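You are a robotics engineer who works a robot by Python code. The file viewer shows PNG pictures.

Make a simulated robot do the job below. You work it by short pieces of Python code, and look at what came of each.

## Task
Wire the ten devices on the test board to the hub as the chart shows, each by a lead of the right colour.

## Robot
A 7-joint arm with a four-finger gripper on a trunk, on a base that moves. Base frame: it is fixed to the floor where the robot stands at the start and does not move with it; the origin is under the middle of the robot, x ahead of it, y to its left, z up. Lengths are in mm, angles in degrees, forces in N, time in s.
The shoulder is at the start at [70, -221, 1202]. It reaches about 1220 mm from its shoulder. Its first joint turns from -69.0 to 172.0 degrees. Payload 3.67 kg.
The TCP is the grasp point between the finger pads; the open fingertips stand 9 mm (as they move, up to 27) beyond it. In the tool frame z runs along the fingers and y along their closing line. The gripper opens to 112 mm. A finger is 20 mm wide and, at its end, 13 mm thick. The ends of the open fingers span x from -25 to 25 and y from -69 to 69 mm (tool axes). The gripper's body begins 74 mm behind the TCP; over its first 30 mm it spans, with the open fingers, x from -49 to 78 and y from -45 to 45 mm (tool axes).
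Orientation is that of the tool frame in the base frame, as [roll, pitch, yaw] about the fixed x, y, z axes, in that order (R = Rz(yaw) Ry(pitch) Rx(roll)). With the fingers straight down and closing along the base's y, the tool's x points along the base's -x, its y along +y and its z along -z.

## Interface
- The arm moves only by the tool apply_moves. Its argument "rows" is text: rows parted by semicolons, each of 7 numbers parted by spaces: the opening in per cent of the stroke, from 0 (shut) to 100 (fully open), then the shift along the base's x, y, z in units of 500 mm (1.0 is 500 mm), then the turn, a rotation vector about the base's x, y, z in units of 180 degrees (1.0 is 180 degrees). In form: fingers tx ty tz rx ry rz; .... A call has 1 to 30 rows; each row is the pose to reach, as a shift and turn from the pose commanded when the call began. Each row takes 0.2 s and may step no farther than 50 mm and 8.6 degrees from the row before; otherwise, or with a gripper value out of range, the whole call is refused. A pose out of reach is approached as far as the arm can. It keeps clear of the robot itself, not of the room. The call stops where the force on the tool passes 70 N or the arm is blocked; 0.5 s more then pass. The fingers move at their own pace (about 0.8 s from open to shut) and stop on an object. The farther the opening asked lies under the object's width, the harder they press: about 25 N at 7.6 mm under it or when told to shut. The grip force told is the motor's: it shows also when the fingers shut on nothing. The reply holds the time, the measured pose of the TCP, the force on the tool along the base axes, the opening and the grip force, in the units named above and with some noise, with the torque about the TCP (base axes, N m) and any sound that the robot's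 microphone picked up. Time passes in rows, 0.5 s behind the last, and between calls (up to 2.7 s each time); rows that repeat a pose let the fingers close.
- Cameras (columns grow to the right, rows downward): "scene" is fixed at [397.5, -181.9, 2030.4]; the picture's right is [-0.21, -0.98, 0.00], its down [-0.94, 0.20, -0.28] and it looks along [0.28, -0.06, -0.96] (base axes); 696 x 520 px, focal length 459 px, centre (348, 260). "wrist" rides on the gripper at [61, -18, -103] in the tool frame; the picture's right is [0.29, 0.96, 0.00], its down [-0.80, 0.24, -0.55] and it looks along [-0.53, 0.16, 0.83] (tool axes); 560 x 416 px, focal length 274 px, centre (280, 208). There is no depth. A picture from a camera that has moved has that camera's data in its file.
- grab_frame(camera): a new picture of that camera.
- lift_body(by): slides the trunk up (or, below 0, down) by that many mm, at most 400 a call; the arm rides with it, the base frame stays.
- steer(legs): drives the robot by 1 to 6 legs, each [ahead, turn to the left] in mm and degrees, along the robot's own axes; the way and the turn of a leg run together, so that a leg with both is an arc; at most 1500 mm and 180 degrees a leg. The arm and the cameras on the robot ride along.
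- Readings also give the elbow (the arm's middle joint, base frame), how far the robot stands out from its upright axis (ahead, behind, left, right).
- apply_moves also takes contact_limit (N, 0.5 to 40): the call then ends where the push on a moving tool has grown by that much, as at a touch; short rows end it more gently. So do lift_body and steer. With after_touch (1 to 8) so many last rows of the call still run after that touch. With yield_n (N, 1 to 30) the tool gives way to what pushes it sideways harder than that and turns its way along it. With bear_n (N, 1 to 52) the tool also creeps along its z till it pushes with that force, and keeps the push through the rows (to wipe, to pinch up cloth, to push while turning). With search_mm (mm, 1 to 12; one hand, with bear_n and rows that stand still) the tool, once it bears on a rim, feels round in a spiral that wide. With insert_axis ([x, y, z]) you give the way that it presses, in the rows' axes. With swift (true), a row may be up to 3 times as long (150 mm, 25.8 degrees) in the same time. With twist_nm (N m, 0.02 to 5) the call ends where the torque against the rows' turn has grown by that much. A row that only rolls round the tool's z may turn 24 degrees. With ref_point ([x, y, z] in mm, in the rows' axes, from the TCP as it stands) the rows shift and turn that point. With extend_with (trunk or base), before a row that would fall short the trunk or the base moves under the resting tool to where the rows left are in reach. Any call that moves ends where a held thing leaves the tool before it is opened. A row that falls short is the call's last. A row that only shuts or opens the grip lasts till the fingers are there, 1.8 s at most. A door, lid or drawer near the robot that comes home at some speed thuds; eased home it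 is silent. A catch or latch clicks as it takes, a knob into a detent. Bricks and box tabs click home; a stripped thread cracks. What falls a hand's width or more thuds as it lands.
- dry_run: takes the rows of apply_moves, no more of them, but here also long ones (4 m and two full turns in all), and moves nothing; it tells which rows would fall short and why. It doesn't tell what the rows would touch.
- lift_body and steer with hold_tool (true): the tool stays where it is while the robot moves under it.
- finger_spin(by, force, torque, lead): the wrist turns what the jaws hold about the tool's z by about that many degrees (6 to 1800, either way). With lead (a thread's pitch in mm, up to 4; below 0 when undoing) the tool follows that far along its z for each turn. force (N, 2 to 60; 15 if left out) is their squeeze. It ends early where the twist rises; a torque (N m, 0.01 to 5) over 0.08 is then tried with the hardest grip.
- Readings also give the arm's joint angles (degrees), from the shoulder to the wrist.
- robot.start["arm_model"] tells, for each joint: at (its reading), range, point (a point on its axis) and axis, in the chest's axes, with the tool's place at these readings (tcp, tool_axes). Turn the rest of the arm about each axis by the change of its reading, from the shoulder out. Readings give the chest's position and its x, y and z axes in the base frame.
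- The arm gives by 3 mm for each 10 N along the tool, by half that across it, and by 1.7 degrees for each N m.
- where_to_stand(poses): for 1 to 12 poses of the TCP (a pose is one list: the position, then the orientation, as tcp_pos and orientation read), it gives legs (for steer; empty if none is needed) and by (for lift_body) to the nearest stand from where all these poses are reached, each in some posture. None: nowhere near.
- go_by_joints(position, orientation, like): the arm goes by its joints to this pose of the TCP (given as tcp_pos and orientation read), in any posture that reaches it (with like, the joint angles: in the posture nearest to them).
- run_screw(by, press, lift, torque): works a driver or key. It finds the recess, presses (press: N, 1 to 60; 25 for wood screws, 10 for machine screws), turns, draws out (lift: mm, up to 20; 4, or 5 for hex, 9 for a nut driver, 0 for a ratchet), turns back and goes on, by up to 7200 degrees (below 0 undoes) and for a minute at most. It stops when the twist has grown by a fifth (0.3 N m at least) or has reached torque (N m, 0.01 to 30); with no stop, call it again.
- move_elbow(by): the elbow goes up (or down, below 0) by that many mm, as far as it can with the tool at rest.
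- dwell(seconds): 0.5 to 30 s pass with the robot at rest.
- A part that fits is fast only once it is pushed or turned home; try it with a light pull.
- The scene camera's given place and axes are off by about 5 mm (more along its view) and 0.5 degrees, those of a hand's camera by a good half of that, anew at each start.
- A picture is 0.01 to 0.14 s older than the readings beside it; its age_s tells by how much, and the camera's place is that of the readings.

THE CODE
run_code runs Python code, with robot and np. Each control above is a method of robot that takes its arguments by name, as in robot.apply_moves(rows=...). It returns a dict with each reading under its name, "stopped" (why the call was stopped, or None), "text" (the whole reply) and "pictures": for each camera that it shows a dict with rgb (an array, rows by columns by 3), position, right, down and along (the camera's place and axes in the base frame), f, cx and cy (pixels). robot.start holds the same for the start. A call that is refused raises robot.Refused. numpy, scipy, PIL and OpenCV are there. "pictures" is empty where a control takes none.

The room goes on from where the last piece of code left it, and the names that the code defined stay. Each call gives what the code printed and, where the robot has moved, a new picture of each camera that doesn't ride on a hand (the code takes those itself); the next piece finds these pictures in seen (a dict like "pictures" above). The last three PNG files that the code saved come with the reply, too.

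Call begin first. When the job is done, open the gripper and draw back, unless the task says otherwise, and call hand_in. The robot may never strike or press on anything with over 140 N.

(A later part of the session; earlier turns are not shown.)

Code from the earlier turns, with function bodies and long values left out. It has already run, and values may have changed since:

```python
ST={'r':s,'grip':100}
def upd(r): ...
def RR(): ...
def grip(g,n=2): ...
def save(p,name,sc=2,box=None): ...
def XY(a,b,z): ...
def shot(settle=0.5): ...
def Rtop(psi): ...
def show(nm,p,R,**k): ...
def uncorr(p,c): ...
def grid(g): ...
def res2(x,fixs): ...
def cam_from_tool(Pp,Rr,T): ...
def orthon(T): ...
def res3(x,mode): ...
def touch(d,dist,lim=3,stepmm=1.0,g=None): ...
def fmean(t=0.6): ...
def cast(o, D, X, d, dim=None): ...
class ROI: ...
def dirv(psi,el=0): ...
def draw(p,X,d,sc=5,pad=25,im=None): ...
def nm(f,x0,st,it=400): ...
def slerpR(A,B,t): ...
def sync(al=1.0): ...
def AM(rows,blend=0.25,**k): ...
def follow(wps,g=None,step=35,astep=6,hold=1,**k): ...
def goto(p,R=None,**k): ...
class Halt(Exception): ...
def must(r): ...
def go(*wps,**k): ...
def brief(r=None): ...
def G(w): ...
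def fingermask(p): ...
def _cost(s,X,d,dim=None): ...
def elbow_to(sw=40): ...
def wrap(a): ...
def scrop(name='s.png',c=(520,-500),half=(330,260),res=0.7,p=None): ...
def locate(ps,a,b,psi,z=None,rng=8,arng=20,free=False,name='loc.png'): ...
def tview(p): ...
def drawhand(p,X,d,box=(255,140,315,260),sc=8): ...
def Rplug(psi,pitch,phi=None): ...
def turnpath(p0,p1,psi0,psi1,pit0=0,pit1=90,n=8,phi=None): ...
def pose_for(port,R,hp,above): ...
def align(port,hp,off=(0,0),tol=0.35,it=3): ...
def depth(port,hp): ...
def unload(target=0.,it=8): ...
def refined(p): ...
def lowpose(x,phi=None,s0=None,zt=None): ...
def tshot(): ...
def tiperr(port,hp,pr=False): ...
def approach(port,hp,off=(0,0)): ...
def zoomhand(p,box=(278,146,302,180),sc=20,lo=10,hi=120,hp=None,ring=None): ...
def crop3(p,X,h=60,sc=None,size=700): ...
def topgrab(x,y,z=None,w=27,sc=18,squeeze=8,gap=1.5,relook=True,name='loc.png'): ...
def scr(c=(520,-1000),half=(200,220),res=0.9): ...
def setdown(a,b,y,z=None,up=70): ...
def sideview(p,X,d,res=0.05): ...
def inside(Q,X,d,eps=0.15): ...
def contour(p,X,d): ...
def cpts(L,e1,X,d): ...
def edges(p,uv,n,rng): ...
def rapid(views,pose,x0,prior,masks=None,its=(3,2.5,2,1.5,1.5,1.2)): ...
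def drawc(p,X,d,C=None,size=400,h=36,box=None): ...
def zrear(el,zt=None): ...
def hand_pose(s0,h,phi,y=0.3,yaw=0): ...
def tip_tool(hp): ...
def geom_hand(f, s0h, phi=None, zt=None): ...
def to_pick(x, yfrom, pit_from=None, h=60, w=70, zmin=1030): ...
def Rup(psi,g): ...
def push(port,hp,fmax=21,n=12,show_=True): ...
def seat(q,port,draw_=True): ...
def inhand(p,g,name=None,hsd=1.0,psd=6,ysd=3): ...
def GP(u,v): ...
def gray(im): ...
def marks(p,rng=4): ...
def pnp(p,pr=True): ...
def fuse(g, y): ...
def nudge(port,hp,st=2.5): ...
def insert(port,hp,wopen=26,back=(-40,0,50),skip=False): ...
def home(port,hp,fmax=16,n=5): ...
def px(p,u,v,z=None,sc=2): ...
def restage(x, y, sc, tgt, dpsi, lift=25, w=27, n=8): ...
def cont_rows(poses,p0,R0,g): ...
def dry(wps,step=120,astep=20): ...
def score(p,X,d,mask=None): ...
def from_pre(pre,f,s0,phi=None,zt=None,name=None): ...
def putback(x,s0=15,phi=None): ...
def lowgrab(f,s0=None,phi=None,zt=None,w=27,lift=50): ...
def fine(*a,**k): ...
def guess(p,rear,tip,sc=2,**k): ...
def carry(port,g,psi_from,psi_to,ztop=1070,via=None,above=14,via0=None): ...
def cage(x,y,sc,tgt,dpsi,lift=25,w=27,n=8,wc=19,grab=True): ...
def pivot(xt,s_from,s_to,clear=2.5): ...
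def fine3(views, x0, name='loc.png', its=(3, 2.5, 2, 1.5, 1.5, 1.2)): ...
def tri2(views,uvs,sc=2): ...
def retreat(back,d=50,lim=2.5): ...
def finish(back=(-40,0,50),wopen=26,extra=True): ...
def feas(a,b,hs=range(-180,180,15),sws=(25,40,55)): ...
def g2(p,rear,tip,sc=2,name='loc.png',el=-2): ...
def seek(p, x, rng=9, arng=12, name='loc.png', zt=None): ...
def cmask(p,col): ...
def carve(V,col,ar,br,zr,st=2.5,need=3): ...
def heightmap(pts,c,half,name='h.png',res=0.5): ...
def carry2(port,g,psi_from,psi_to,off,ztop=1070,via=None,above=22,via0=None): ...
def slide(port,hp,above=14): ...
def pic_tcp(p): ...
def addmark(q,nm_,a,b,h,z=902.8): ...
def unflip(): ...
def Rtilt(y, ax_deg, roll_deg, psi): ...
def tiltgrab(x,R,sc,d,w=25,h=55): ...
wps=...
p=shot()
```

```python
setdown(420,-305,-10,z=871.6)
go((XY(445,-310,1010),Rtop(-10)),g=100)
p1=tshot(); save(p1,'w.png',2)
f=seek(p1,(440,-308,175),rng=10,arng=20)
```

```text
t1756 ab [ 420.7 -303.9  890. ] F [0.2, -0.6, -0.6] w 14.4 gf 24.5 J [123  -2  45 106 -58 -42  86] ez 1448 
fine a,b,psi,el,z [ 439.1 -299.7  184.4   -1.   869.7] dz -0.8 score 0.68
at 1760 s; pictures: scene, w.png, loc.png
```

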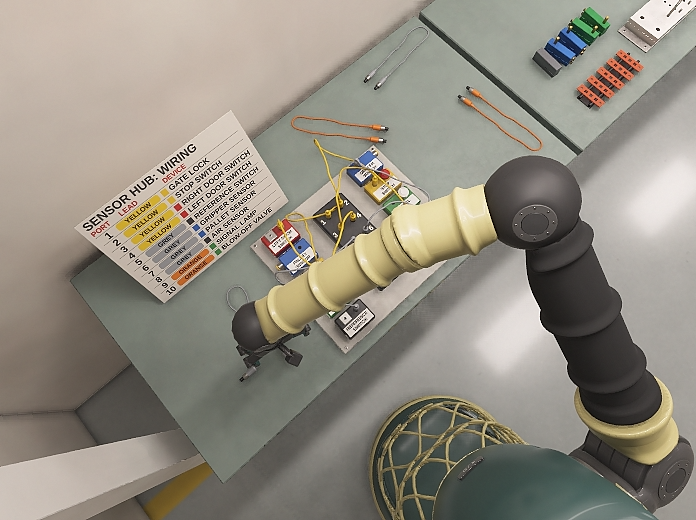

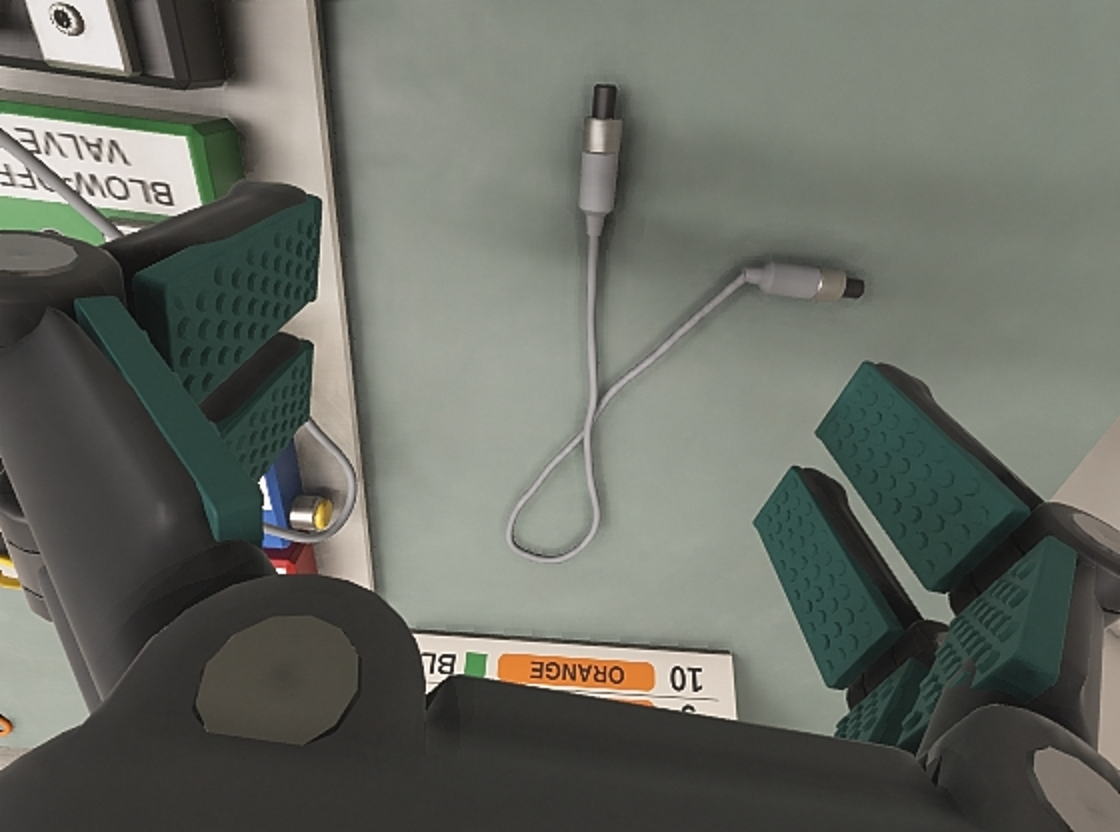

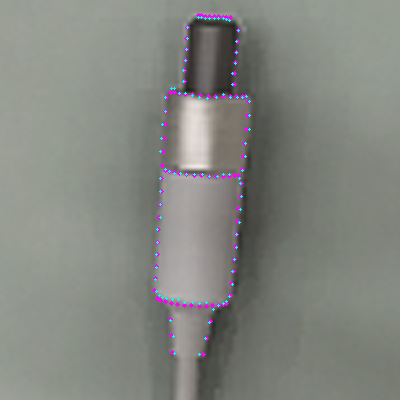

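```python
go((XY(445,-305,1030),Rtop(2)),g=G(60))
elbow_to(10)
fh=f.copy(); fh[2]=183
to_pick(fh,fh[2]+180,w=56)
elbow_to(30)
p2=tshot(); f=fine([p1,p2],f,f[3],name=None)
g0,yy=lowgrab(f); g=fuse(g0,yy)
hp=hand_pose(*g)
for ps in (75,90,105):
    Ri=Rup(ps,g); show('lean %d'%ps,pose_for('pal',Ri,hp,0),Ri,sws=(0,20,40))
```

```text
swivel 42 -> 13
t1767 ab [ 440.1 -298.5  953.5] F [0.8, 0.0, 0.6] w 55.7 gf 0.0 J [ 108  -10   37   67   -1 -105   35] ez 1316 
swivel 33 -> 33
fine a,b,psi,el,z [ 441.5 -301.   184.4   -2.6  871.4] dz -0.2 score 0.62
touch 0.4 stopped in row 10: t pos err [-1.11 -2.18  0.42]
fine a,b,psi,el,z [ 441.7 -299.4  183.8   -2.4  871.3] dz -0.1 score 0.58
fine a,b,psi,el,z [ 441.8 -299.4  183.8   -2.4  871.3] dz -0.1 score 0.58
from pre [12.6  8.3 22.6] yaw off -0.6 side -1.6
t1774 ab [ 440.5 -303.3  894.8] F [-0.6, 0.6, 0.4] w 14.8 gf 24.7 J [ 103  -12   35   64   -3 -104   33] ez 1272 
geom [12.6  8.3 22.6] seen [11.6  7.7 21.8 -0.2  1. ] tip lat diff -1.0 y 0.2 res 0.13
use [11.9  7.6 24.4  0.   0.2]
lean 75
    0 [127 -18  13  78 -23 -63 137] margin 5 ez 1452 
    20 [122  -6  28  78 -43 -70 149] margin 16 ez 1435 
    40 [115   3  44  78 -60 -80 157] margin 15 ez 1386 
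lean 90
    0 [129 -18  14  83 -28 -56 128] margin 5 ez 1471 
    20 [124  -6  29  83 -49 -65 140] margin 17 ez 1453 
    40 [117   4  44  83 -66 -76 148] margin 24 ez 1400 
lean 105
    0 [132 -18  15  88 -33 -48 119] margin 5 ez 1489 
    20 [127  -5  29  88 -55 -58 132] margin 17 ez 1470 
    40 [119   6  44  88 -72 -71 139] margin 28 ez 1414
at 1776 s; pictures: scene, pre.png, hand.png
```

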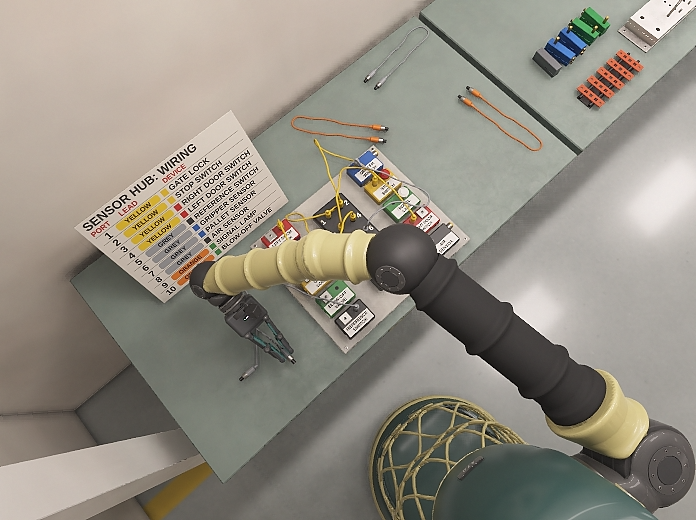

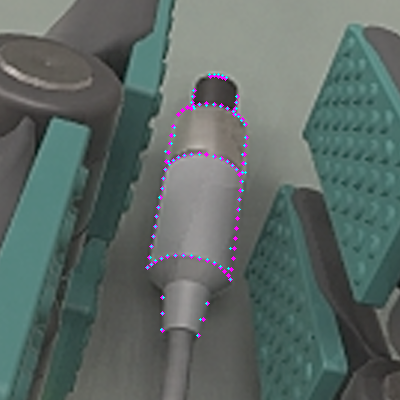

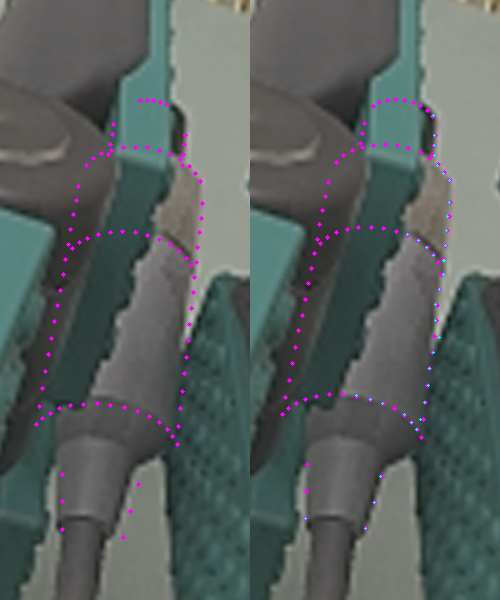

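```python
hp=carry2('pal',g,f[2],85,(10,55),ztop=1040,via=(600,-370),above=32)
p=shot(); save(p,'w.png',2); pnp(p)
scrop('s.png',c=(580,-400),half=(260,220),res=0.55)
```

```text
swivel 14 -> 36
t1791 ab [ 622.3 -420.7  983.1] F [-0.8, 0.2, 0.3] w 14.8 gf 24.8 J [118  -2  43  75 -58 -79 148] ez 1411 
pnp [7, 8, 9, 10, 'blow', 'air', '9', 'blow', 'blow', 'gate', 'gate', 'gate', 'gate', 'gate', 'gate', 'pal'] res 0.44 vs reading [-0.2  -1.68 -0.15]
at 1792 s; pictures: scene, w.png, s.png
```

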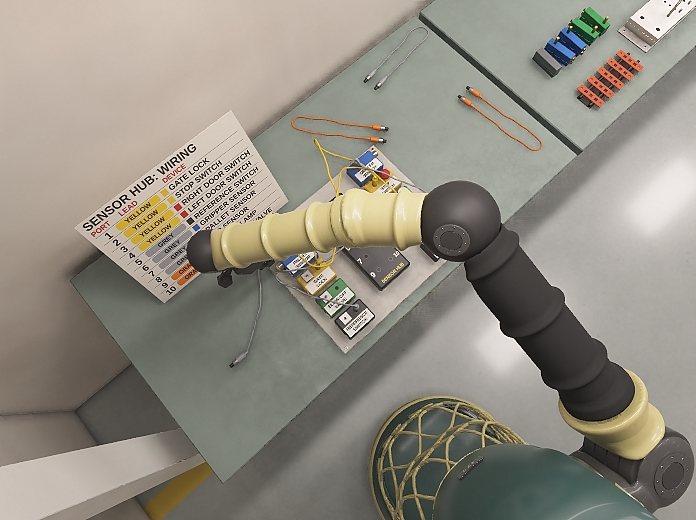

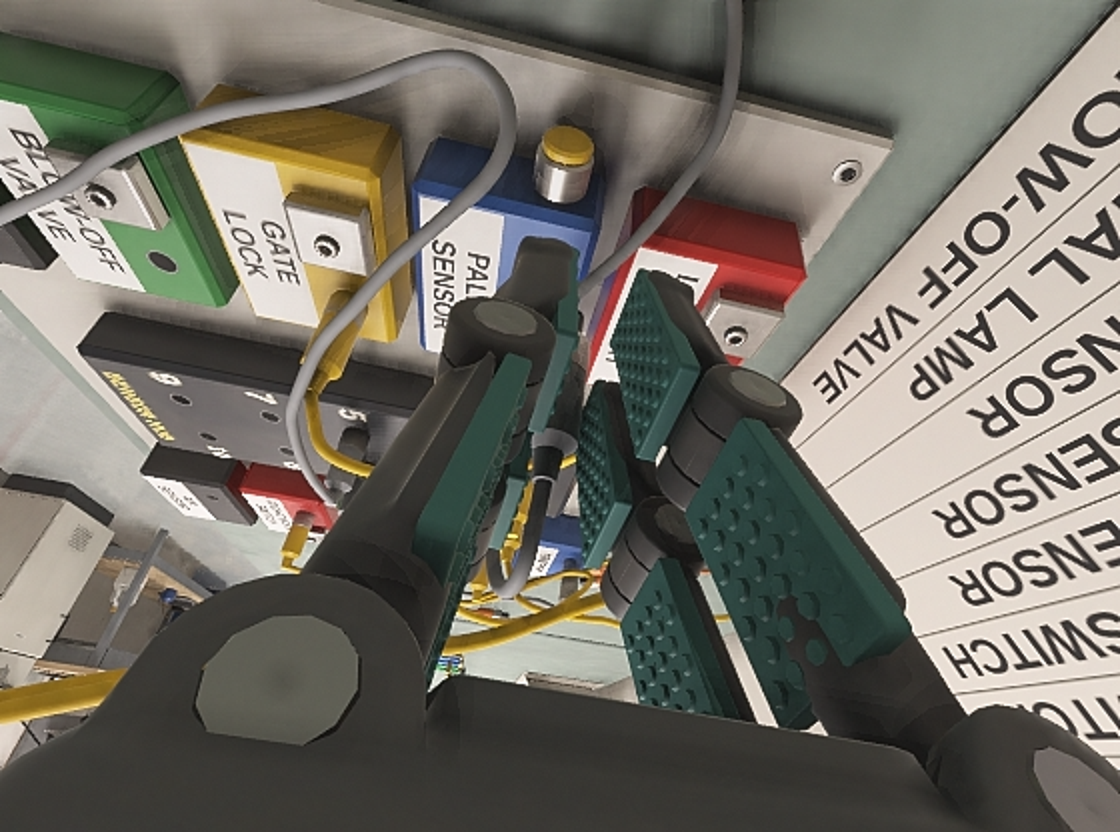

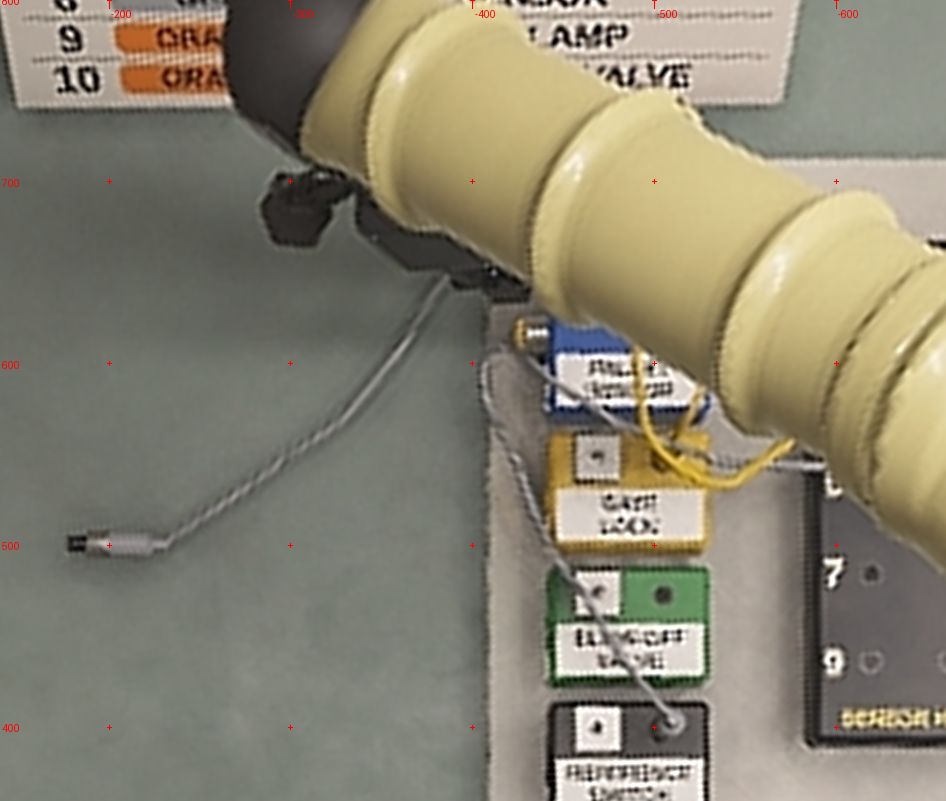

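```python
Ri=Rup(135,g); ph=pose_for('pal',Ri,hp,40)+XY(-15,55,0)
go((ST['cp']+XY(0,15,50),ST['cR']),(ph+XY(0,15,45),Ri),step=8,astep=4)
must(goto(ph,Ri,step=6,contact_limit=3)); elbow_to(35)
p=shot(); save(p,'w.png',2); pnp(p)
scrop('s.png',c=(600,-440),half=(220,200),res=0.5)
```

```text
swivel 40 -> 40
pnp ['1', '5', 'gate', 'pal', 'pal'] res 0.20 vs reading [ 1.13 -0.87  0.34]
at 1800 s; pictures: scene, w.png, s.png
```

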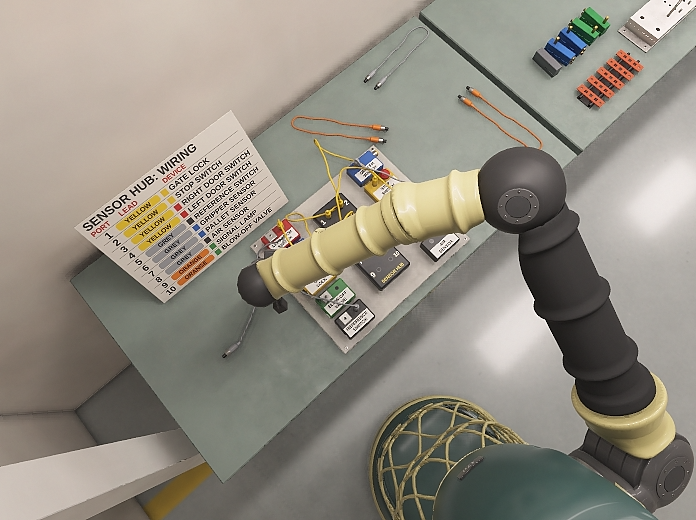

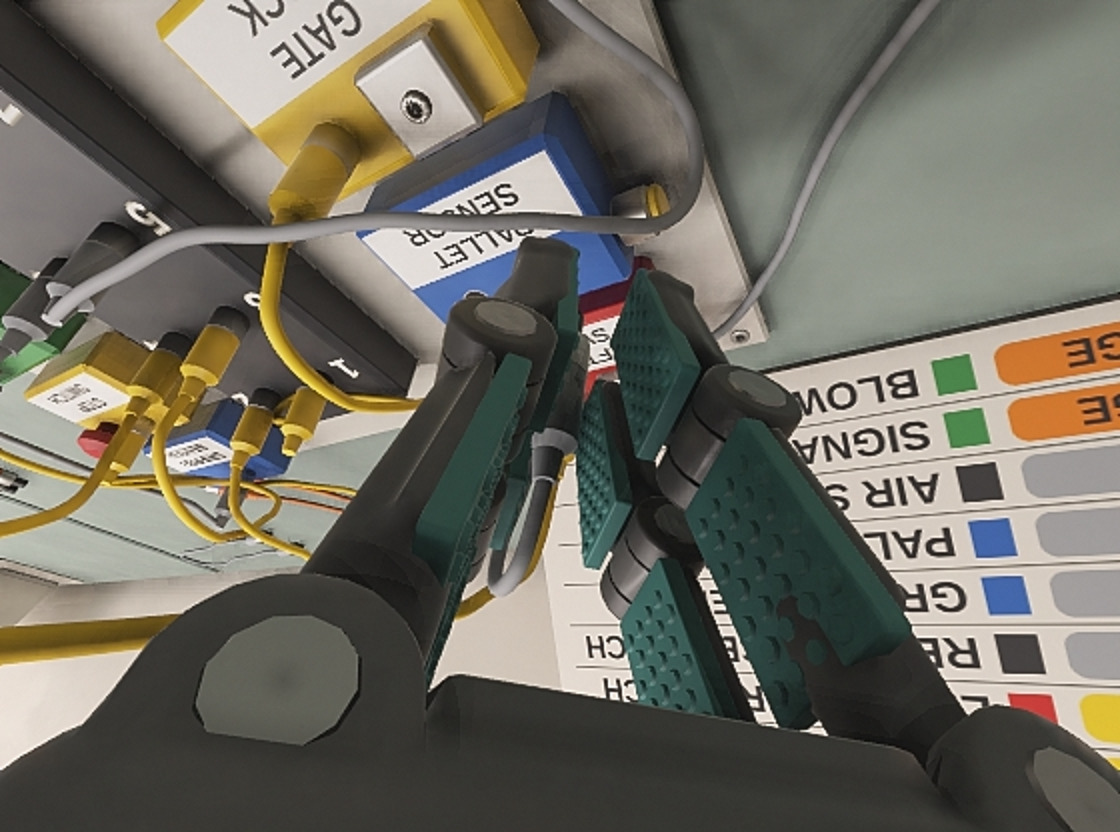

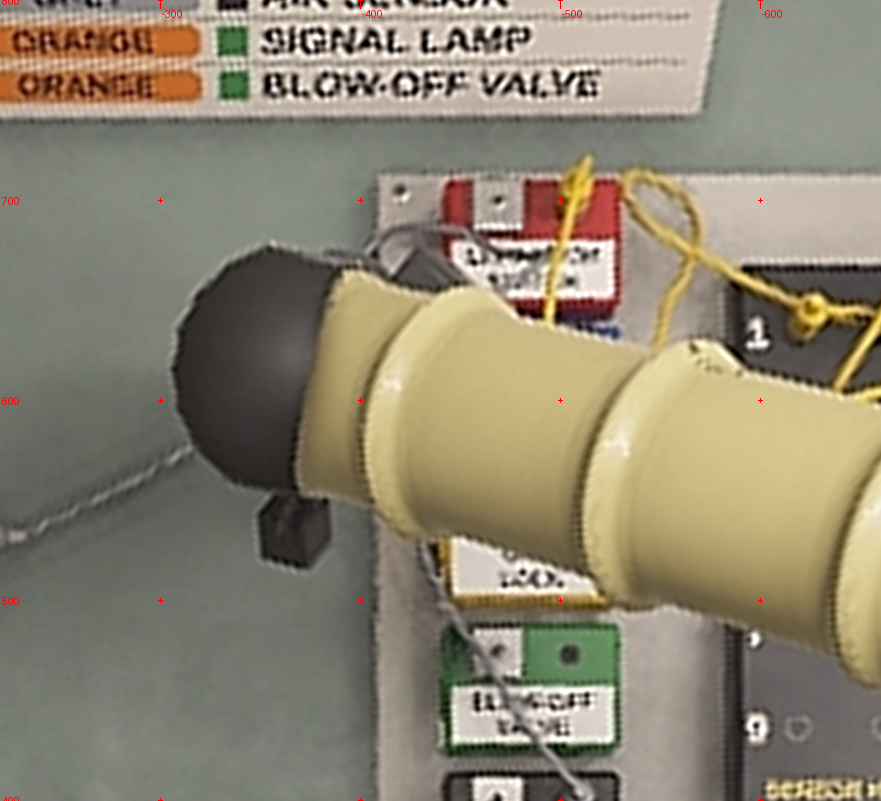

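```python
slide('pal',hp)
p=shot(); save(p,'w.png',2); pnp(p)
scrop('s.png',c=(600,-440),half=(220,200),res=0.5)
```

```text
t1805 ab [ 592.9 -483.3  964.1] F [-0.3, 0.2, 0.5] w 14.8 gf 24.6 J [123   9  43  98 -82 -60 119] ez 1449 
pnp ['3', 'pal', 'pal'] res 0.07 vs reading [ 0.03 -1.06 -0.1 ]
at 1806 s; pictures: scene, w.png, s.png
```

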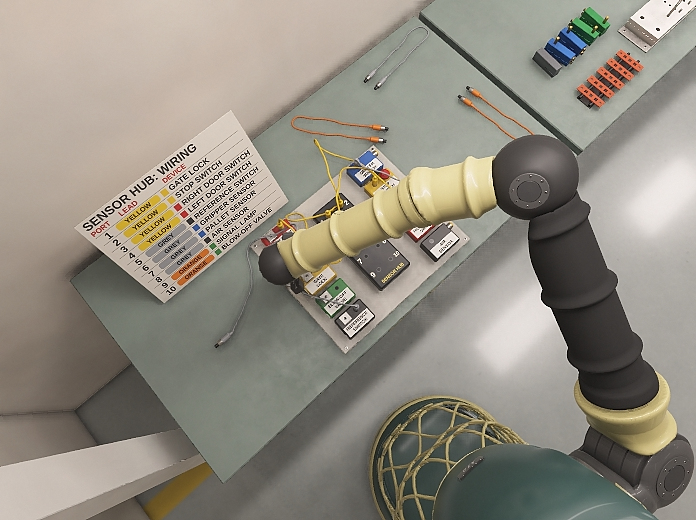

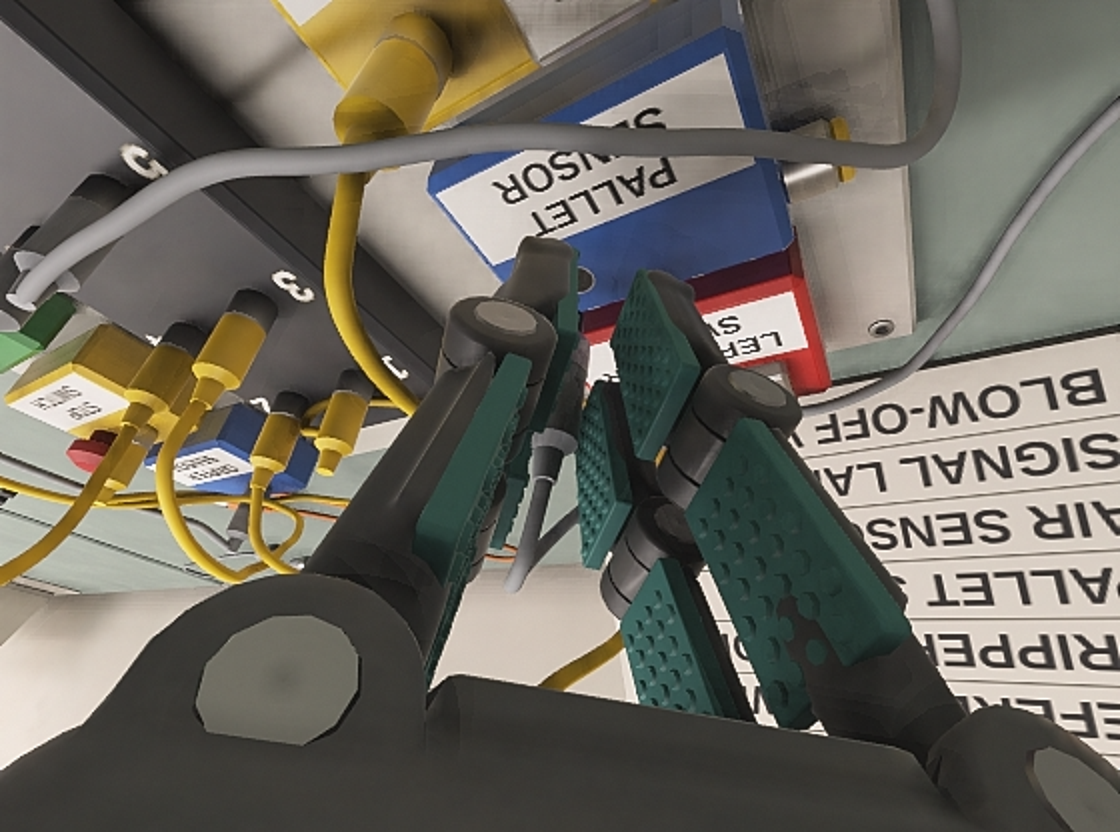

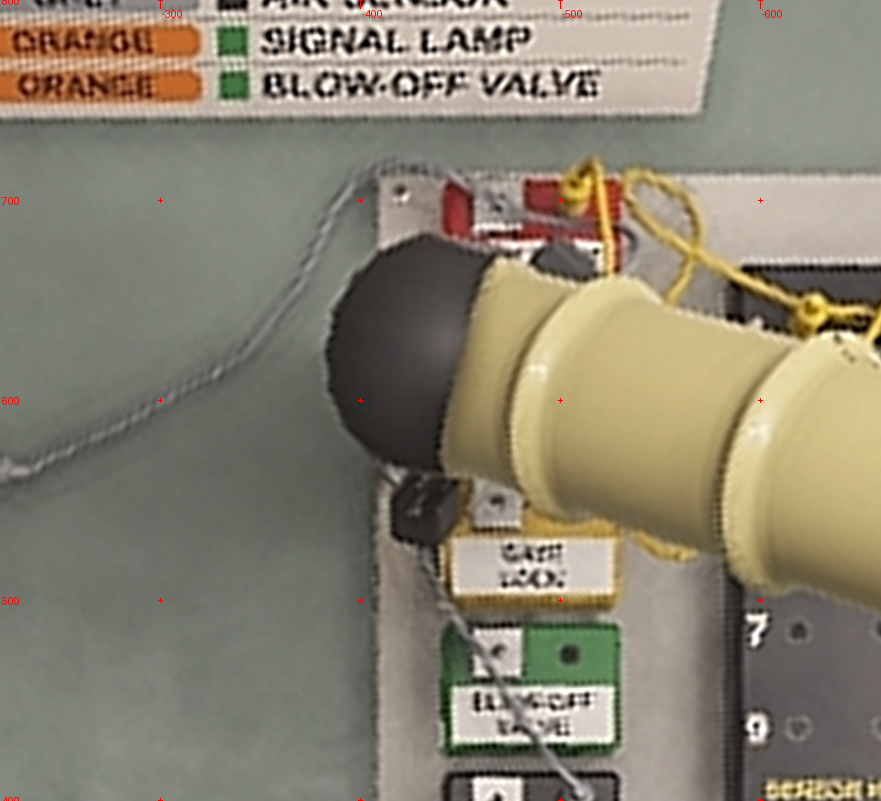

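```python
ok=insert('pal',hp,wopen=25,back=(-10,60,35)); print(ok)
p=shot(); save(p,'w.png',2)
scrop('s.png',c=(560,-400),half=(300,220),res=0.6)
```

```text
pnp ['3', 'pal', 'pal'] res 0.06 vs reading [ 0.06 -1.05 -0.08]
hover err [ 0.8  -1.   13.96] 3
low err [-0.67 -0.03  4.11] 3
touch at [ 0.22  0.43 -1.86] 2 F [-0.8   0.76 -1.03] stopped
nudge F [-0.7  0.6  3.7] tip [ 0.4 -0.3 -3.1] 3
nudge F [-0.1  0.5  4.7] tip [ 0.3 -0.  -4.6] 3
  0 F [-0.1 -0.   8.8] tip [ 0.2  0.1 -5.8] 3 
  1 F [ 0.  -0.7 11.5] tip [ 0.2  0.1 -6.7] 4 
  >> heard: snap
  2 F [-1.9  0.4  9. ] tip [ 0.1  0.1 -9.5] 3 
  home F [-0.3 -1.5 11.4] tip [  0.2   0.1 -10.9] 3 
  home F [-0.3 -1.6 15.6] tip [  0.2   0.  -10.9] 3 
pull -2.7 gave -1.4
t1838 ab [ 567.3 -408.3 1019.5] F [-0.3, -0.3, -0.1] w 24.9 gf 0.0 J [127   5  48  97 -76 -65 120] ez 1478 
True
at 1839 s; pictures: scene, w.png, s.png
```

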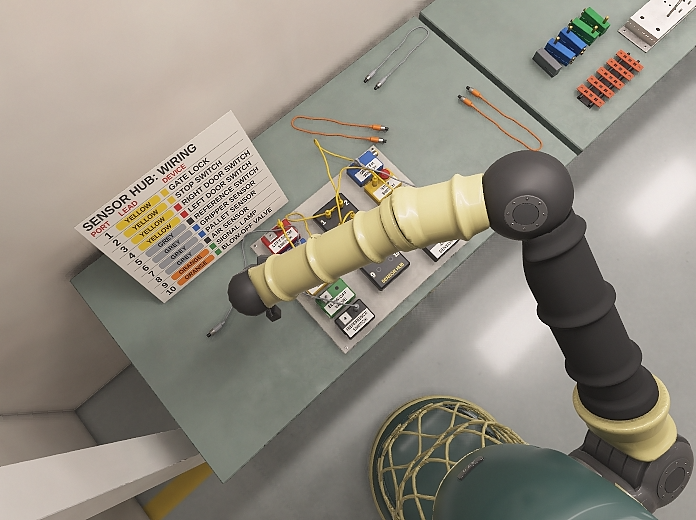

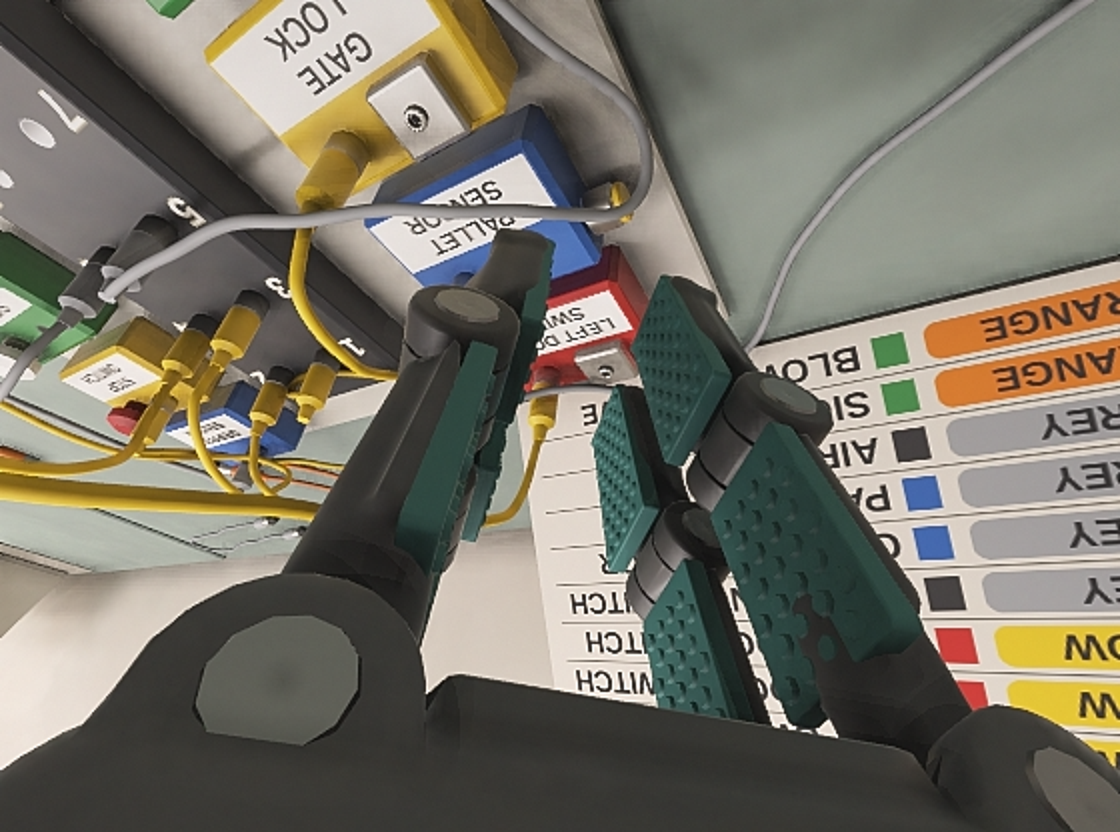

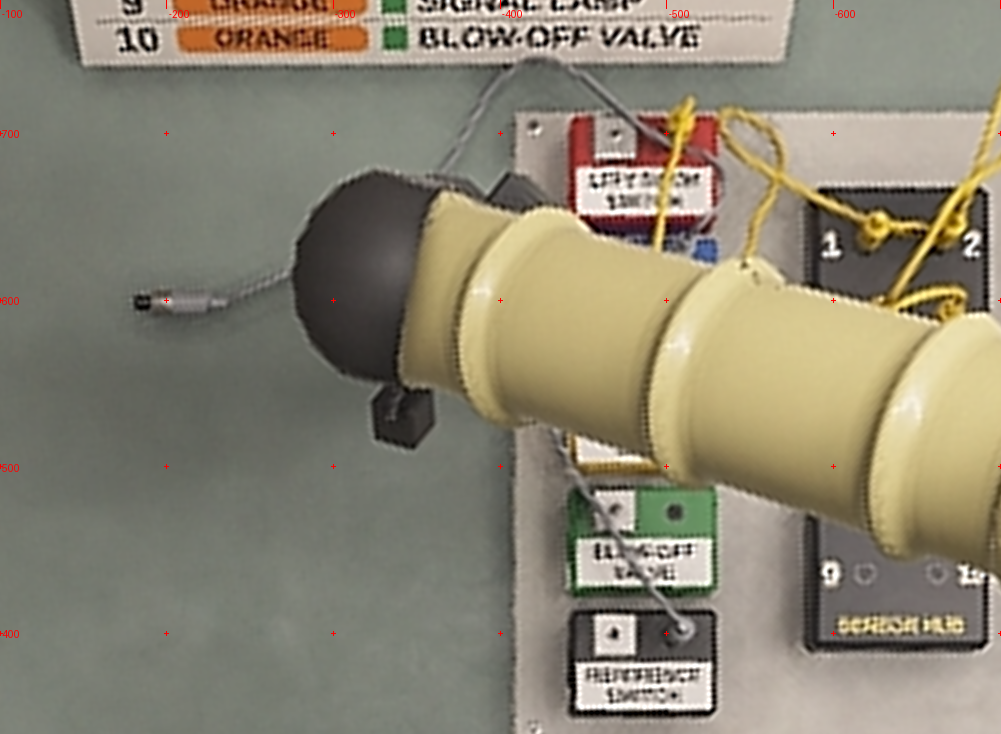

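```python
go((XY(560,-330,1060),ST['cR']),step=15); grip(100)
go((XY(585,-230,1030),Rtop(-70)),(XY(595,-225,1010),Rtop(-88)),step=25)
elbow_to(38); brief()
p1=tshot(); save(p1,'w.png',2)
f=seek(p1,(599,-228,90),rng=12,arng=16)
scrop('s.png',c=(560,-400),half=(300,220),res=0.6)
```

```text
swivel 46 -> 40
t1845 ab [ 596.3 -227.1 1009. ] F [1.1, -0.1, -0.1] w 112.2 gf 0.1 J [118  -8  51  72 -46 -65 144] ez 1408 
fine a,b,psi,el,z [ 596.4 -226.    89.9   -0.8  870.4] dz -0.0 score 0.47
at 1846 s; pictures: scene, w.png, loc.png, s.png
```

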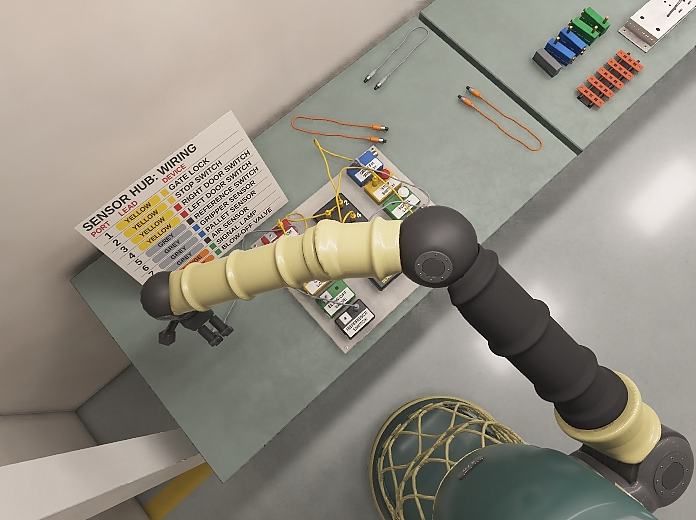

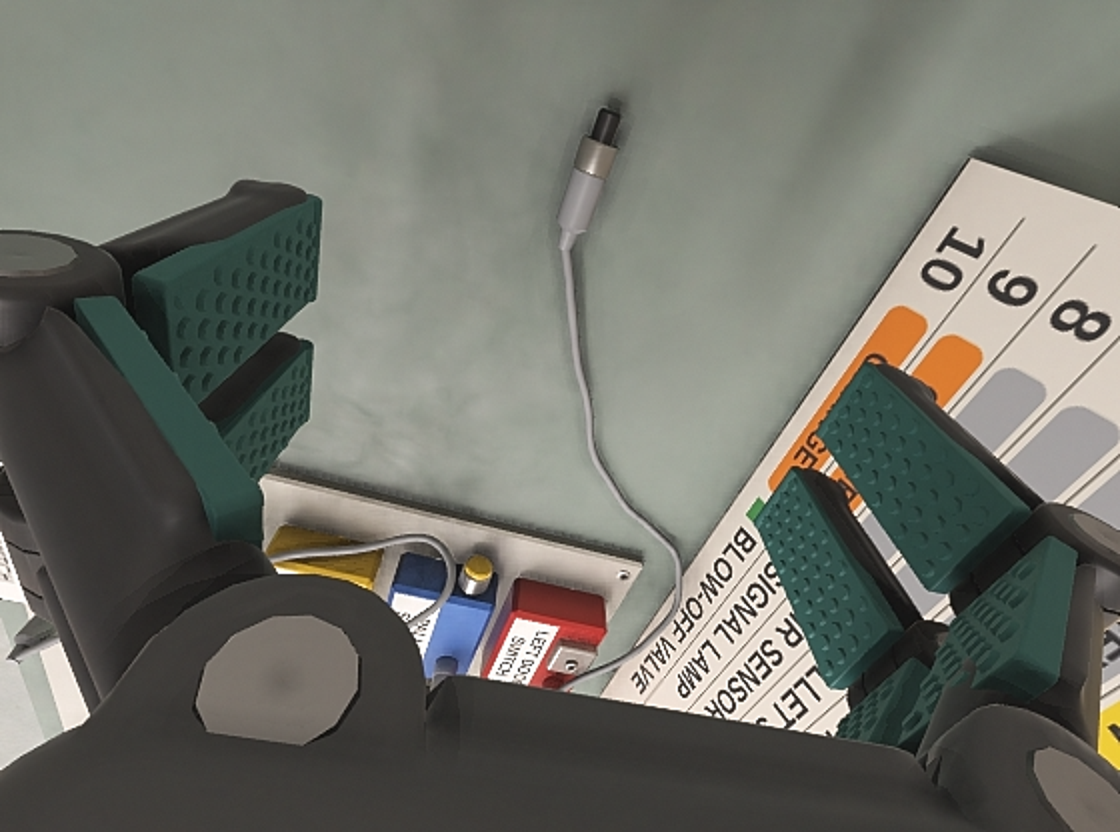

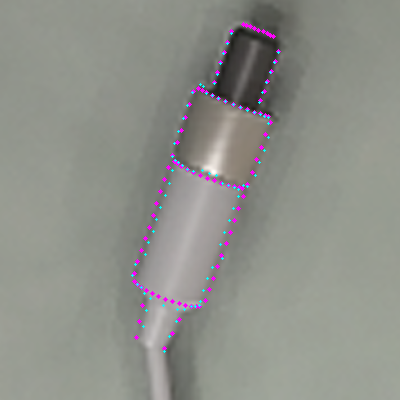

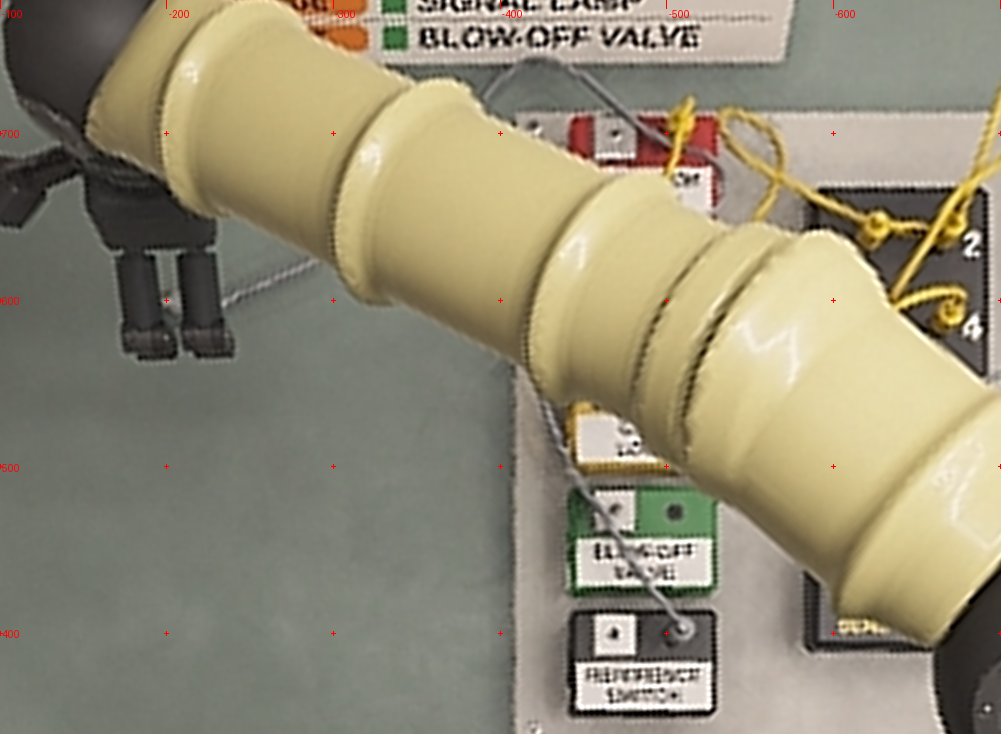

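```python
xt,y=restage(f,f[2]-180,25,(480,-280),68)
go((XY(485,-283,1010),Rtop(y)),g=100)
p1=tshot(); save(p1,'w.png',2); f=seek(p1,xt,rng=12,arng=20)
```

```text
t1852 ab [ 596.2 -200.3  889.6] F [0.4, 0.6, 0.3] w 14.8 gf 21.6 J [111 -12  46  68 -47 -58 147] ez 1342 
t1858 ab [ 457.4 -271.5  889.6] F [0.3, 0.5, -0.3] w 14.8 gf 21.5 J [115   0  53  98 -65 -54  99] ez 1384 
fine a,b,psi,el,z [ 490.2 -281.   153.6   -2.9  871.6] dz -0.1 score 0.68
at 1863 s; pictures: scene, w.png, loc.png
```

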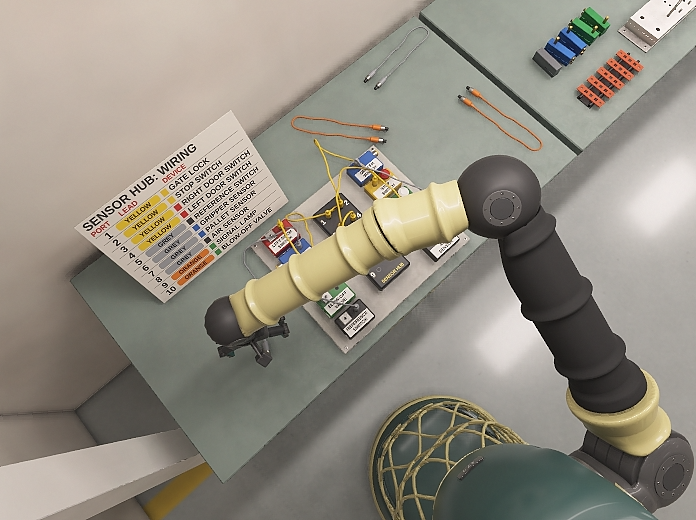

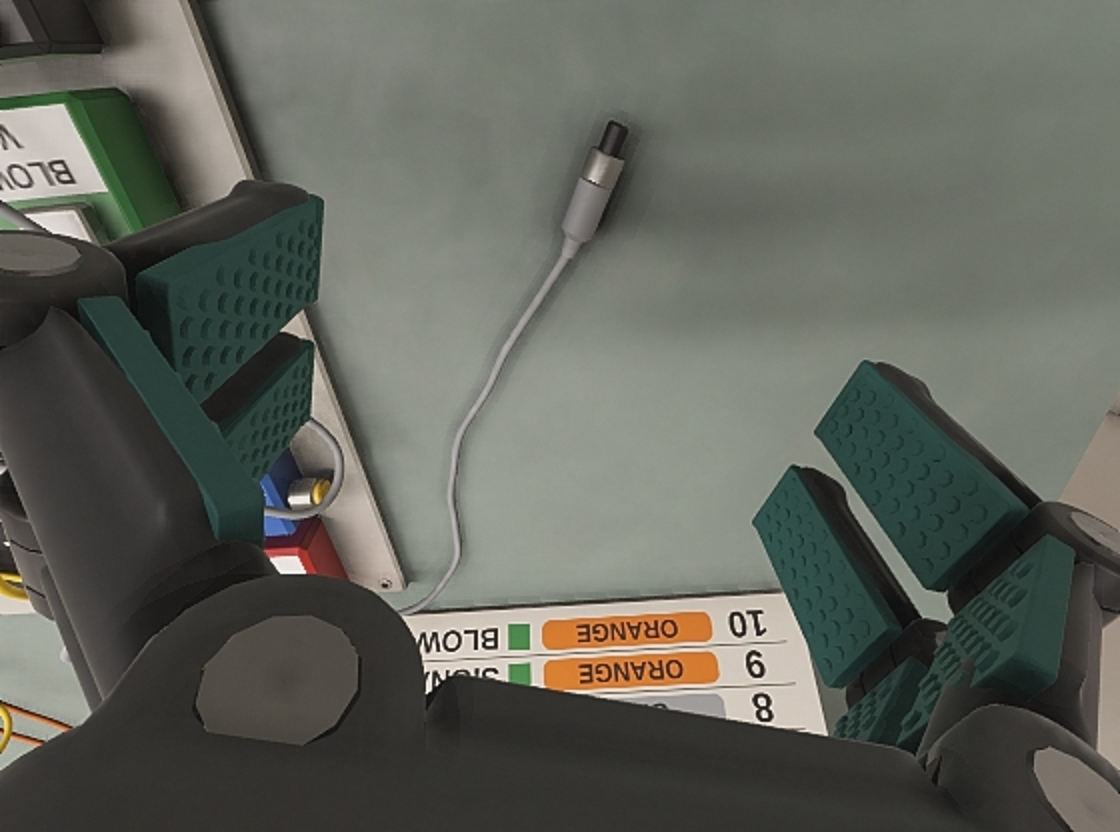

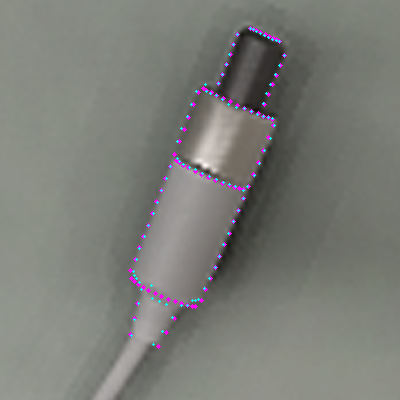

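```python
go((XY(488,-283,1030),Rtop(f[2]-180)),g=G(60))
elbow_to(8)
to_pick(f,f[2]+180,w=56)
elbow_to(26)
p2=tshot(); f=fine([p1,p2],f,f[3],name=None)
g0,yy=lowgrab(f); g=fuse(g0,yy)
hp=carry2(7,g,f[2],212,(-25,-10),ztop=1030,via=(425,-560),above=25)
slide(7,hp)
p=shot(); save(p,'w.png',2); pnp(p)
scrop('s.png',c=(540,-560),half=(260,220),res=0.55)
```

```text
swivel 49 -> 13
t1871 ab [ 492.7 -281.4  954.3] F [0.6, -0.7, -0.2] w 55.8 gf 0.0 J [104   1  46  67   5 -89  55] ez 1284 
swivel 45 -> 27
fine a,b,psi,el,z [ 492.2 -281.7  153.8   -1.9  871. ] dz -0.1 score 0.66
touch -0.7 stopped in row 9: th pos err [-1.29 -0.36 -0.68]
fine a,b,psi,el,z [ 493.8 -282.2  153.    -2.1  871.1] dz -0.1 score 0.54
fine a,b,psi,el,z [ 493.8 -282.2  153.1   -2.1  871.1] dz -0.1 score 0.54
from pre [13.8  8.1 22.9] yaw off -0.7 side -0.3
t1879 ab [ 491.1 -282.2  893.7] F [0.1, -0.3, 1.1] w 15.4 gf 24.3 J [105  -8  30  64  18 -90  42] ez 1287 
geom [13.8  8.1 22.9] seen [13.   7.6 22.1 -0.2  0.7] tip lat diff -1.0 y 0.0 res 0.11
use [13.2  7.4 24.7  0.  -0.1]
swivel 14 -> 34
t1896 ab [ 429.9 -633.1  974.2] F [-1.3, 0.6, -0.6] w 15.4 gf 25.3 J [144  30  18 129 -93 -18  47] ez 1539 
t1900 ab [ 457.1 -624.   962.2] F [0.5, -0.5, 0.5] w 15.4 gf 25.1 J [141  28  20 126 -92 -18  46] ez 1526 
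pnp [8, 9, 10, '2', '4', '6', '8', 'hub', 'ref', 'blow', 'blow', 'blow', 'blow', 'blow', 'blow'] res 0.17 vs reading [1.25 0.79 0.29]
at 1900 s; pictures: scene, hand.png, w.png, s.png
```

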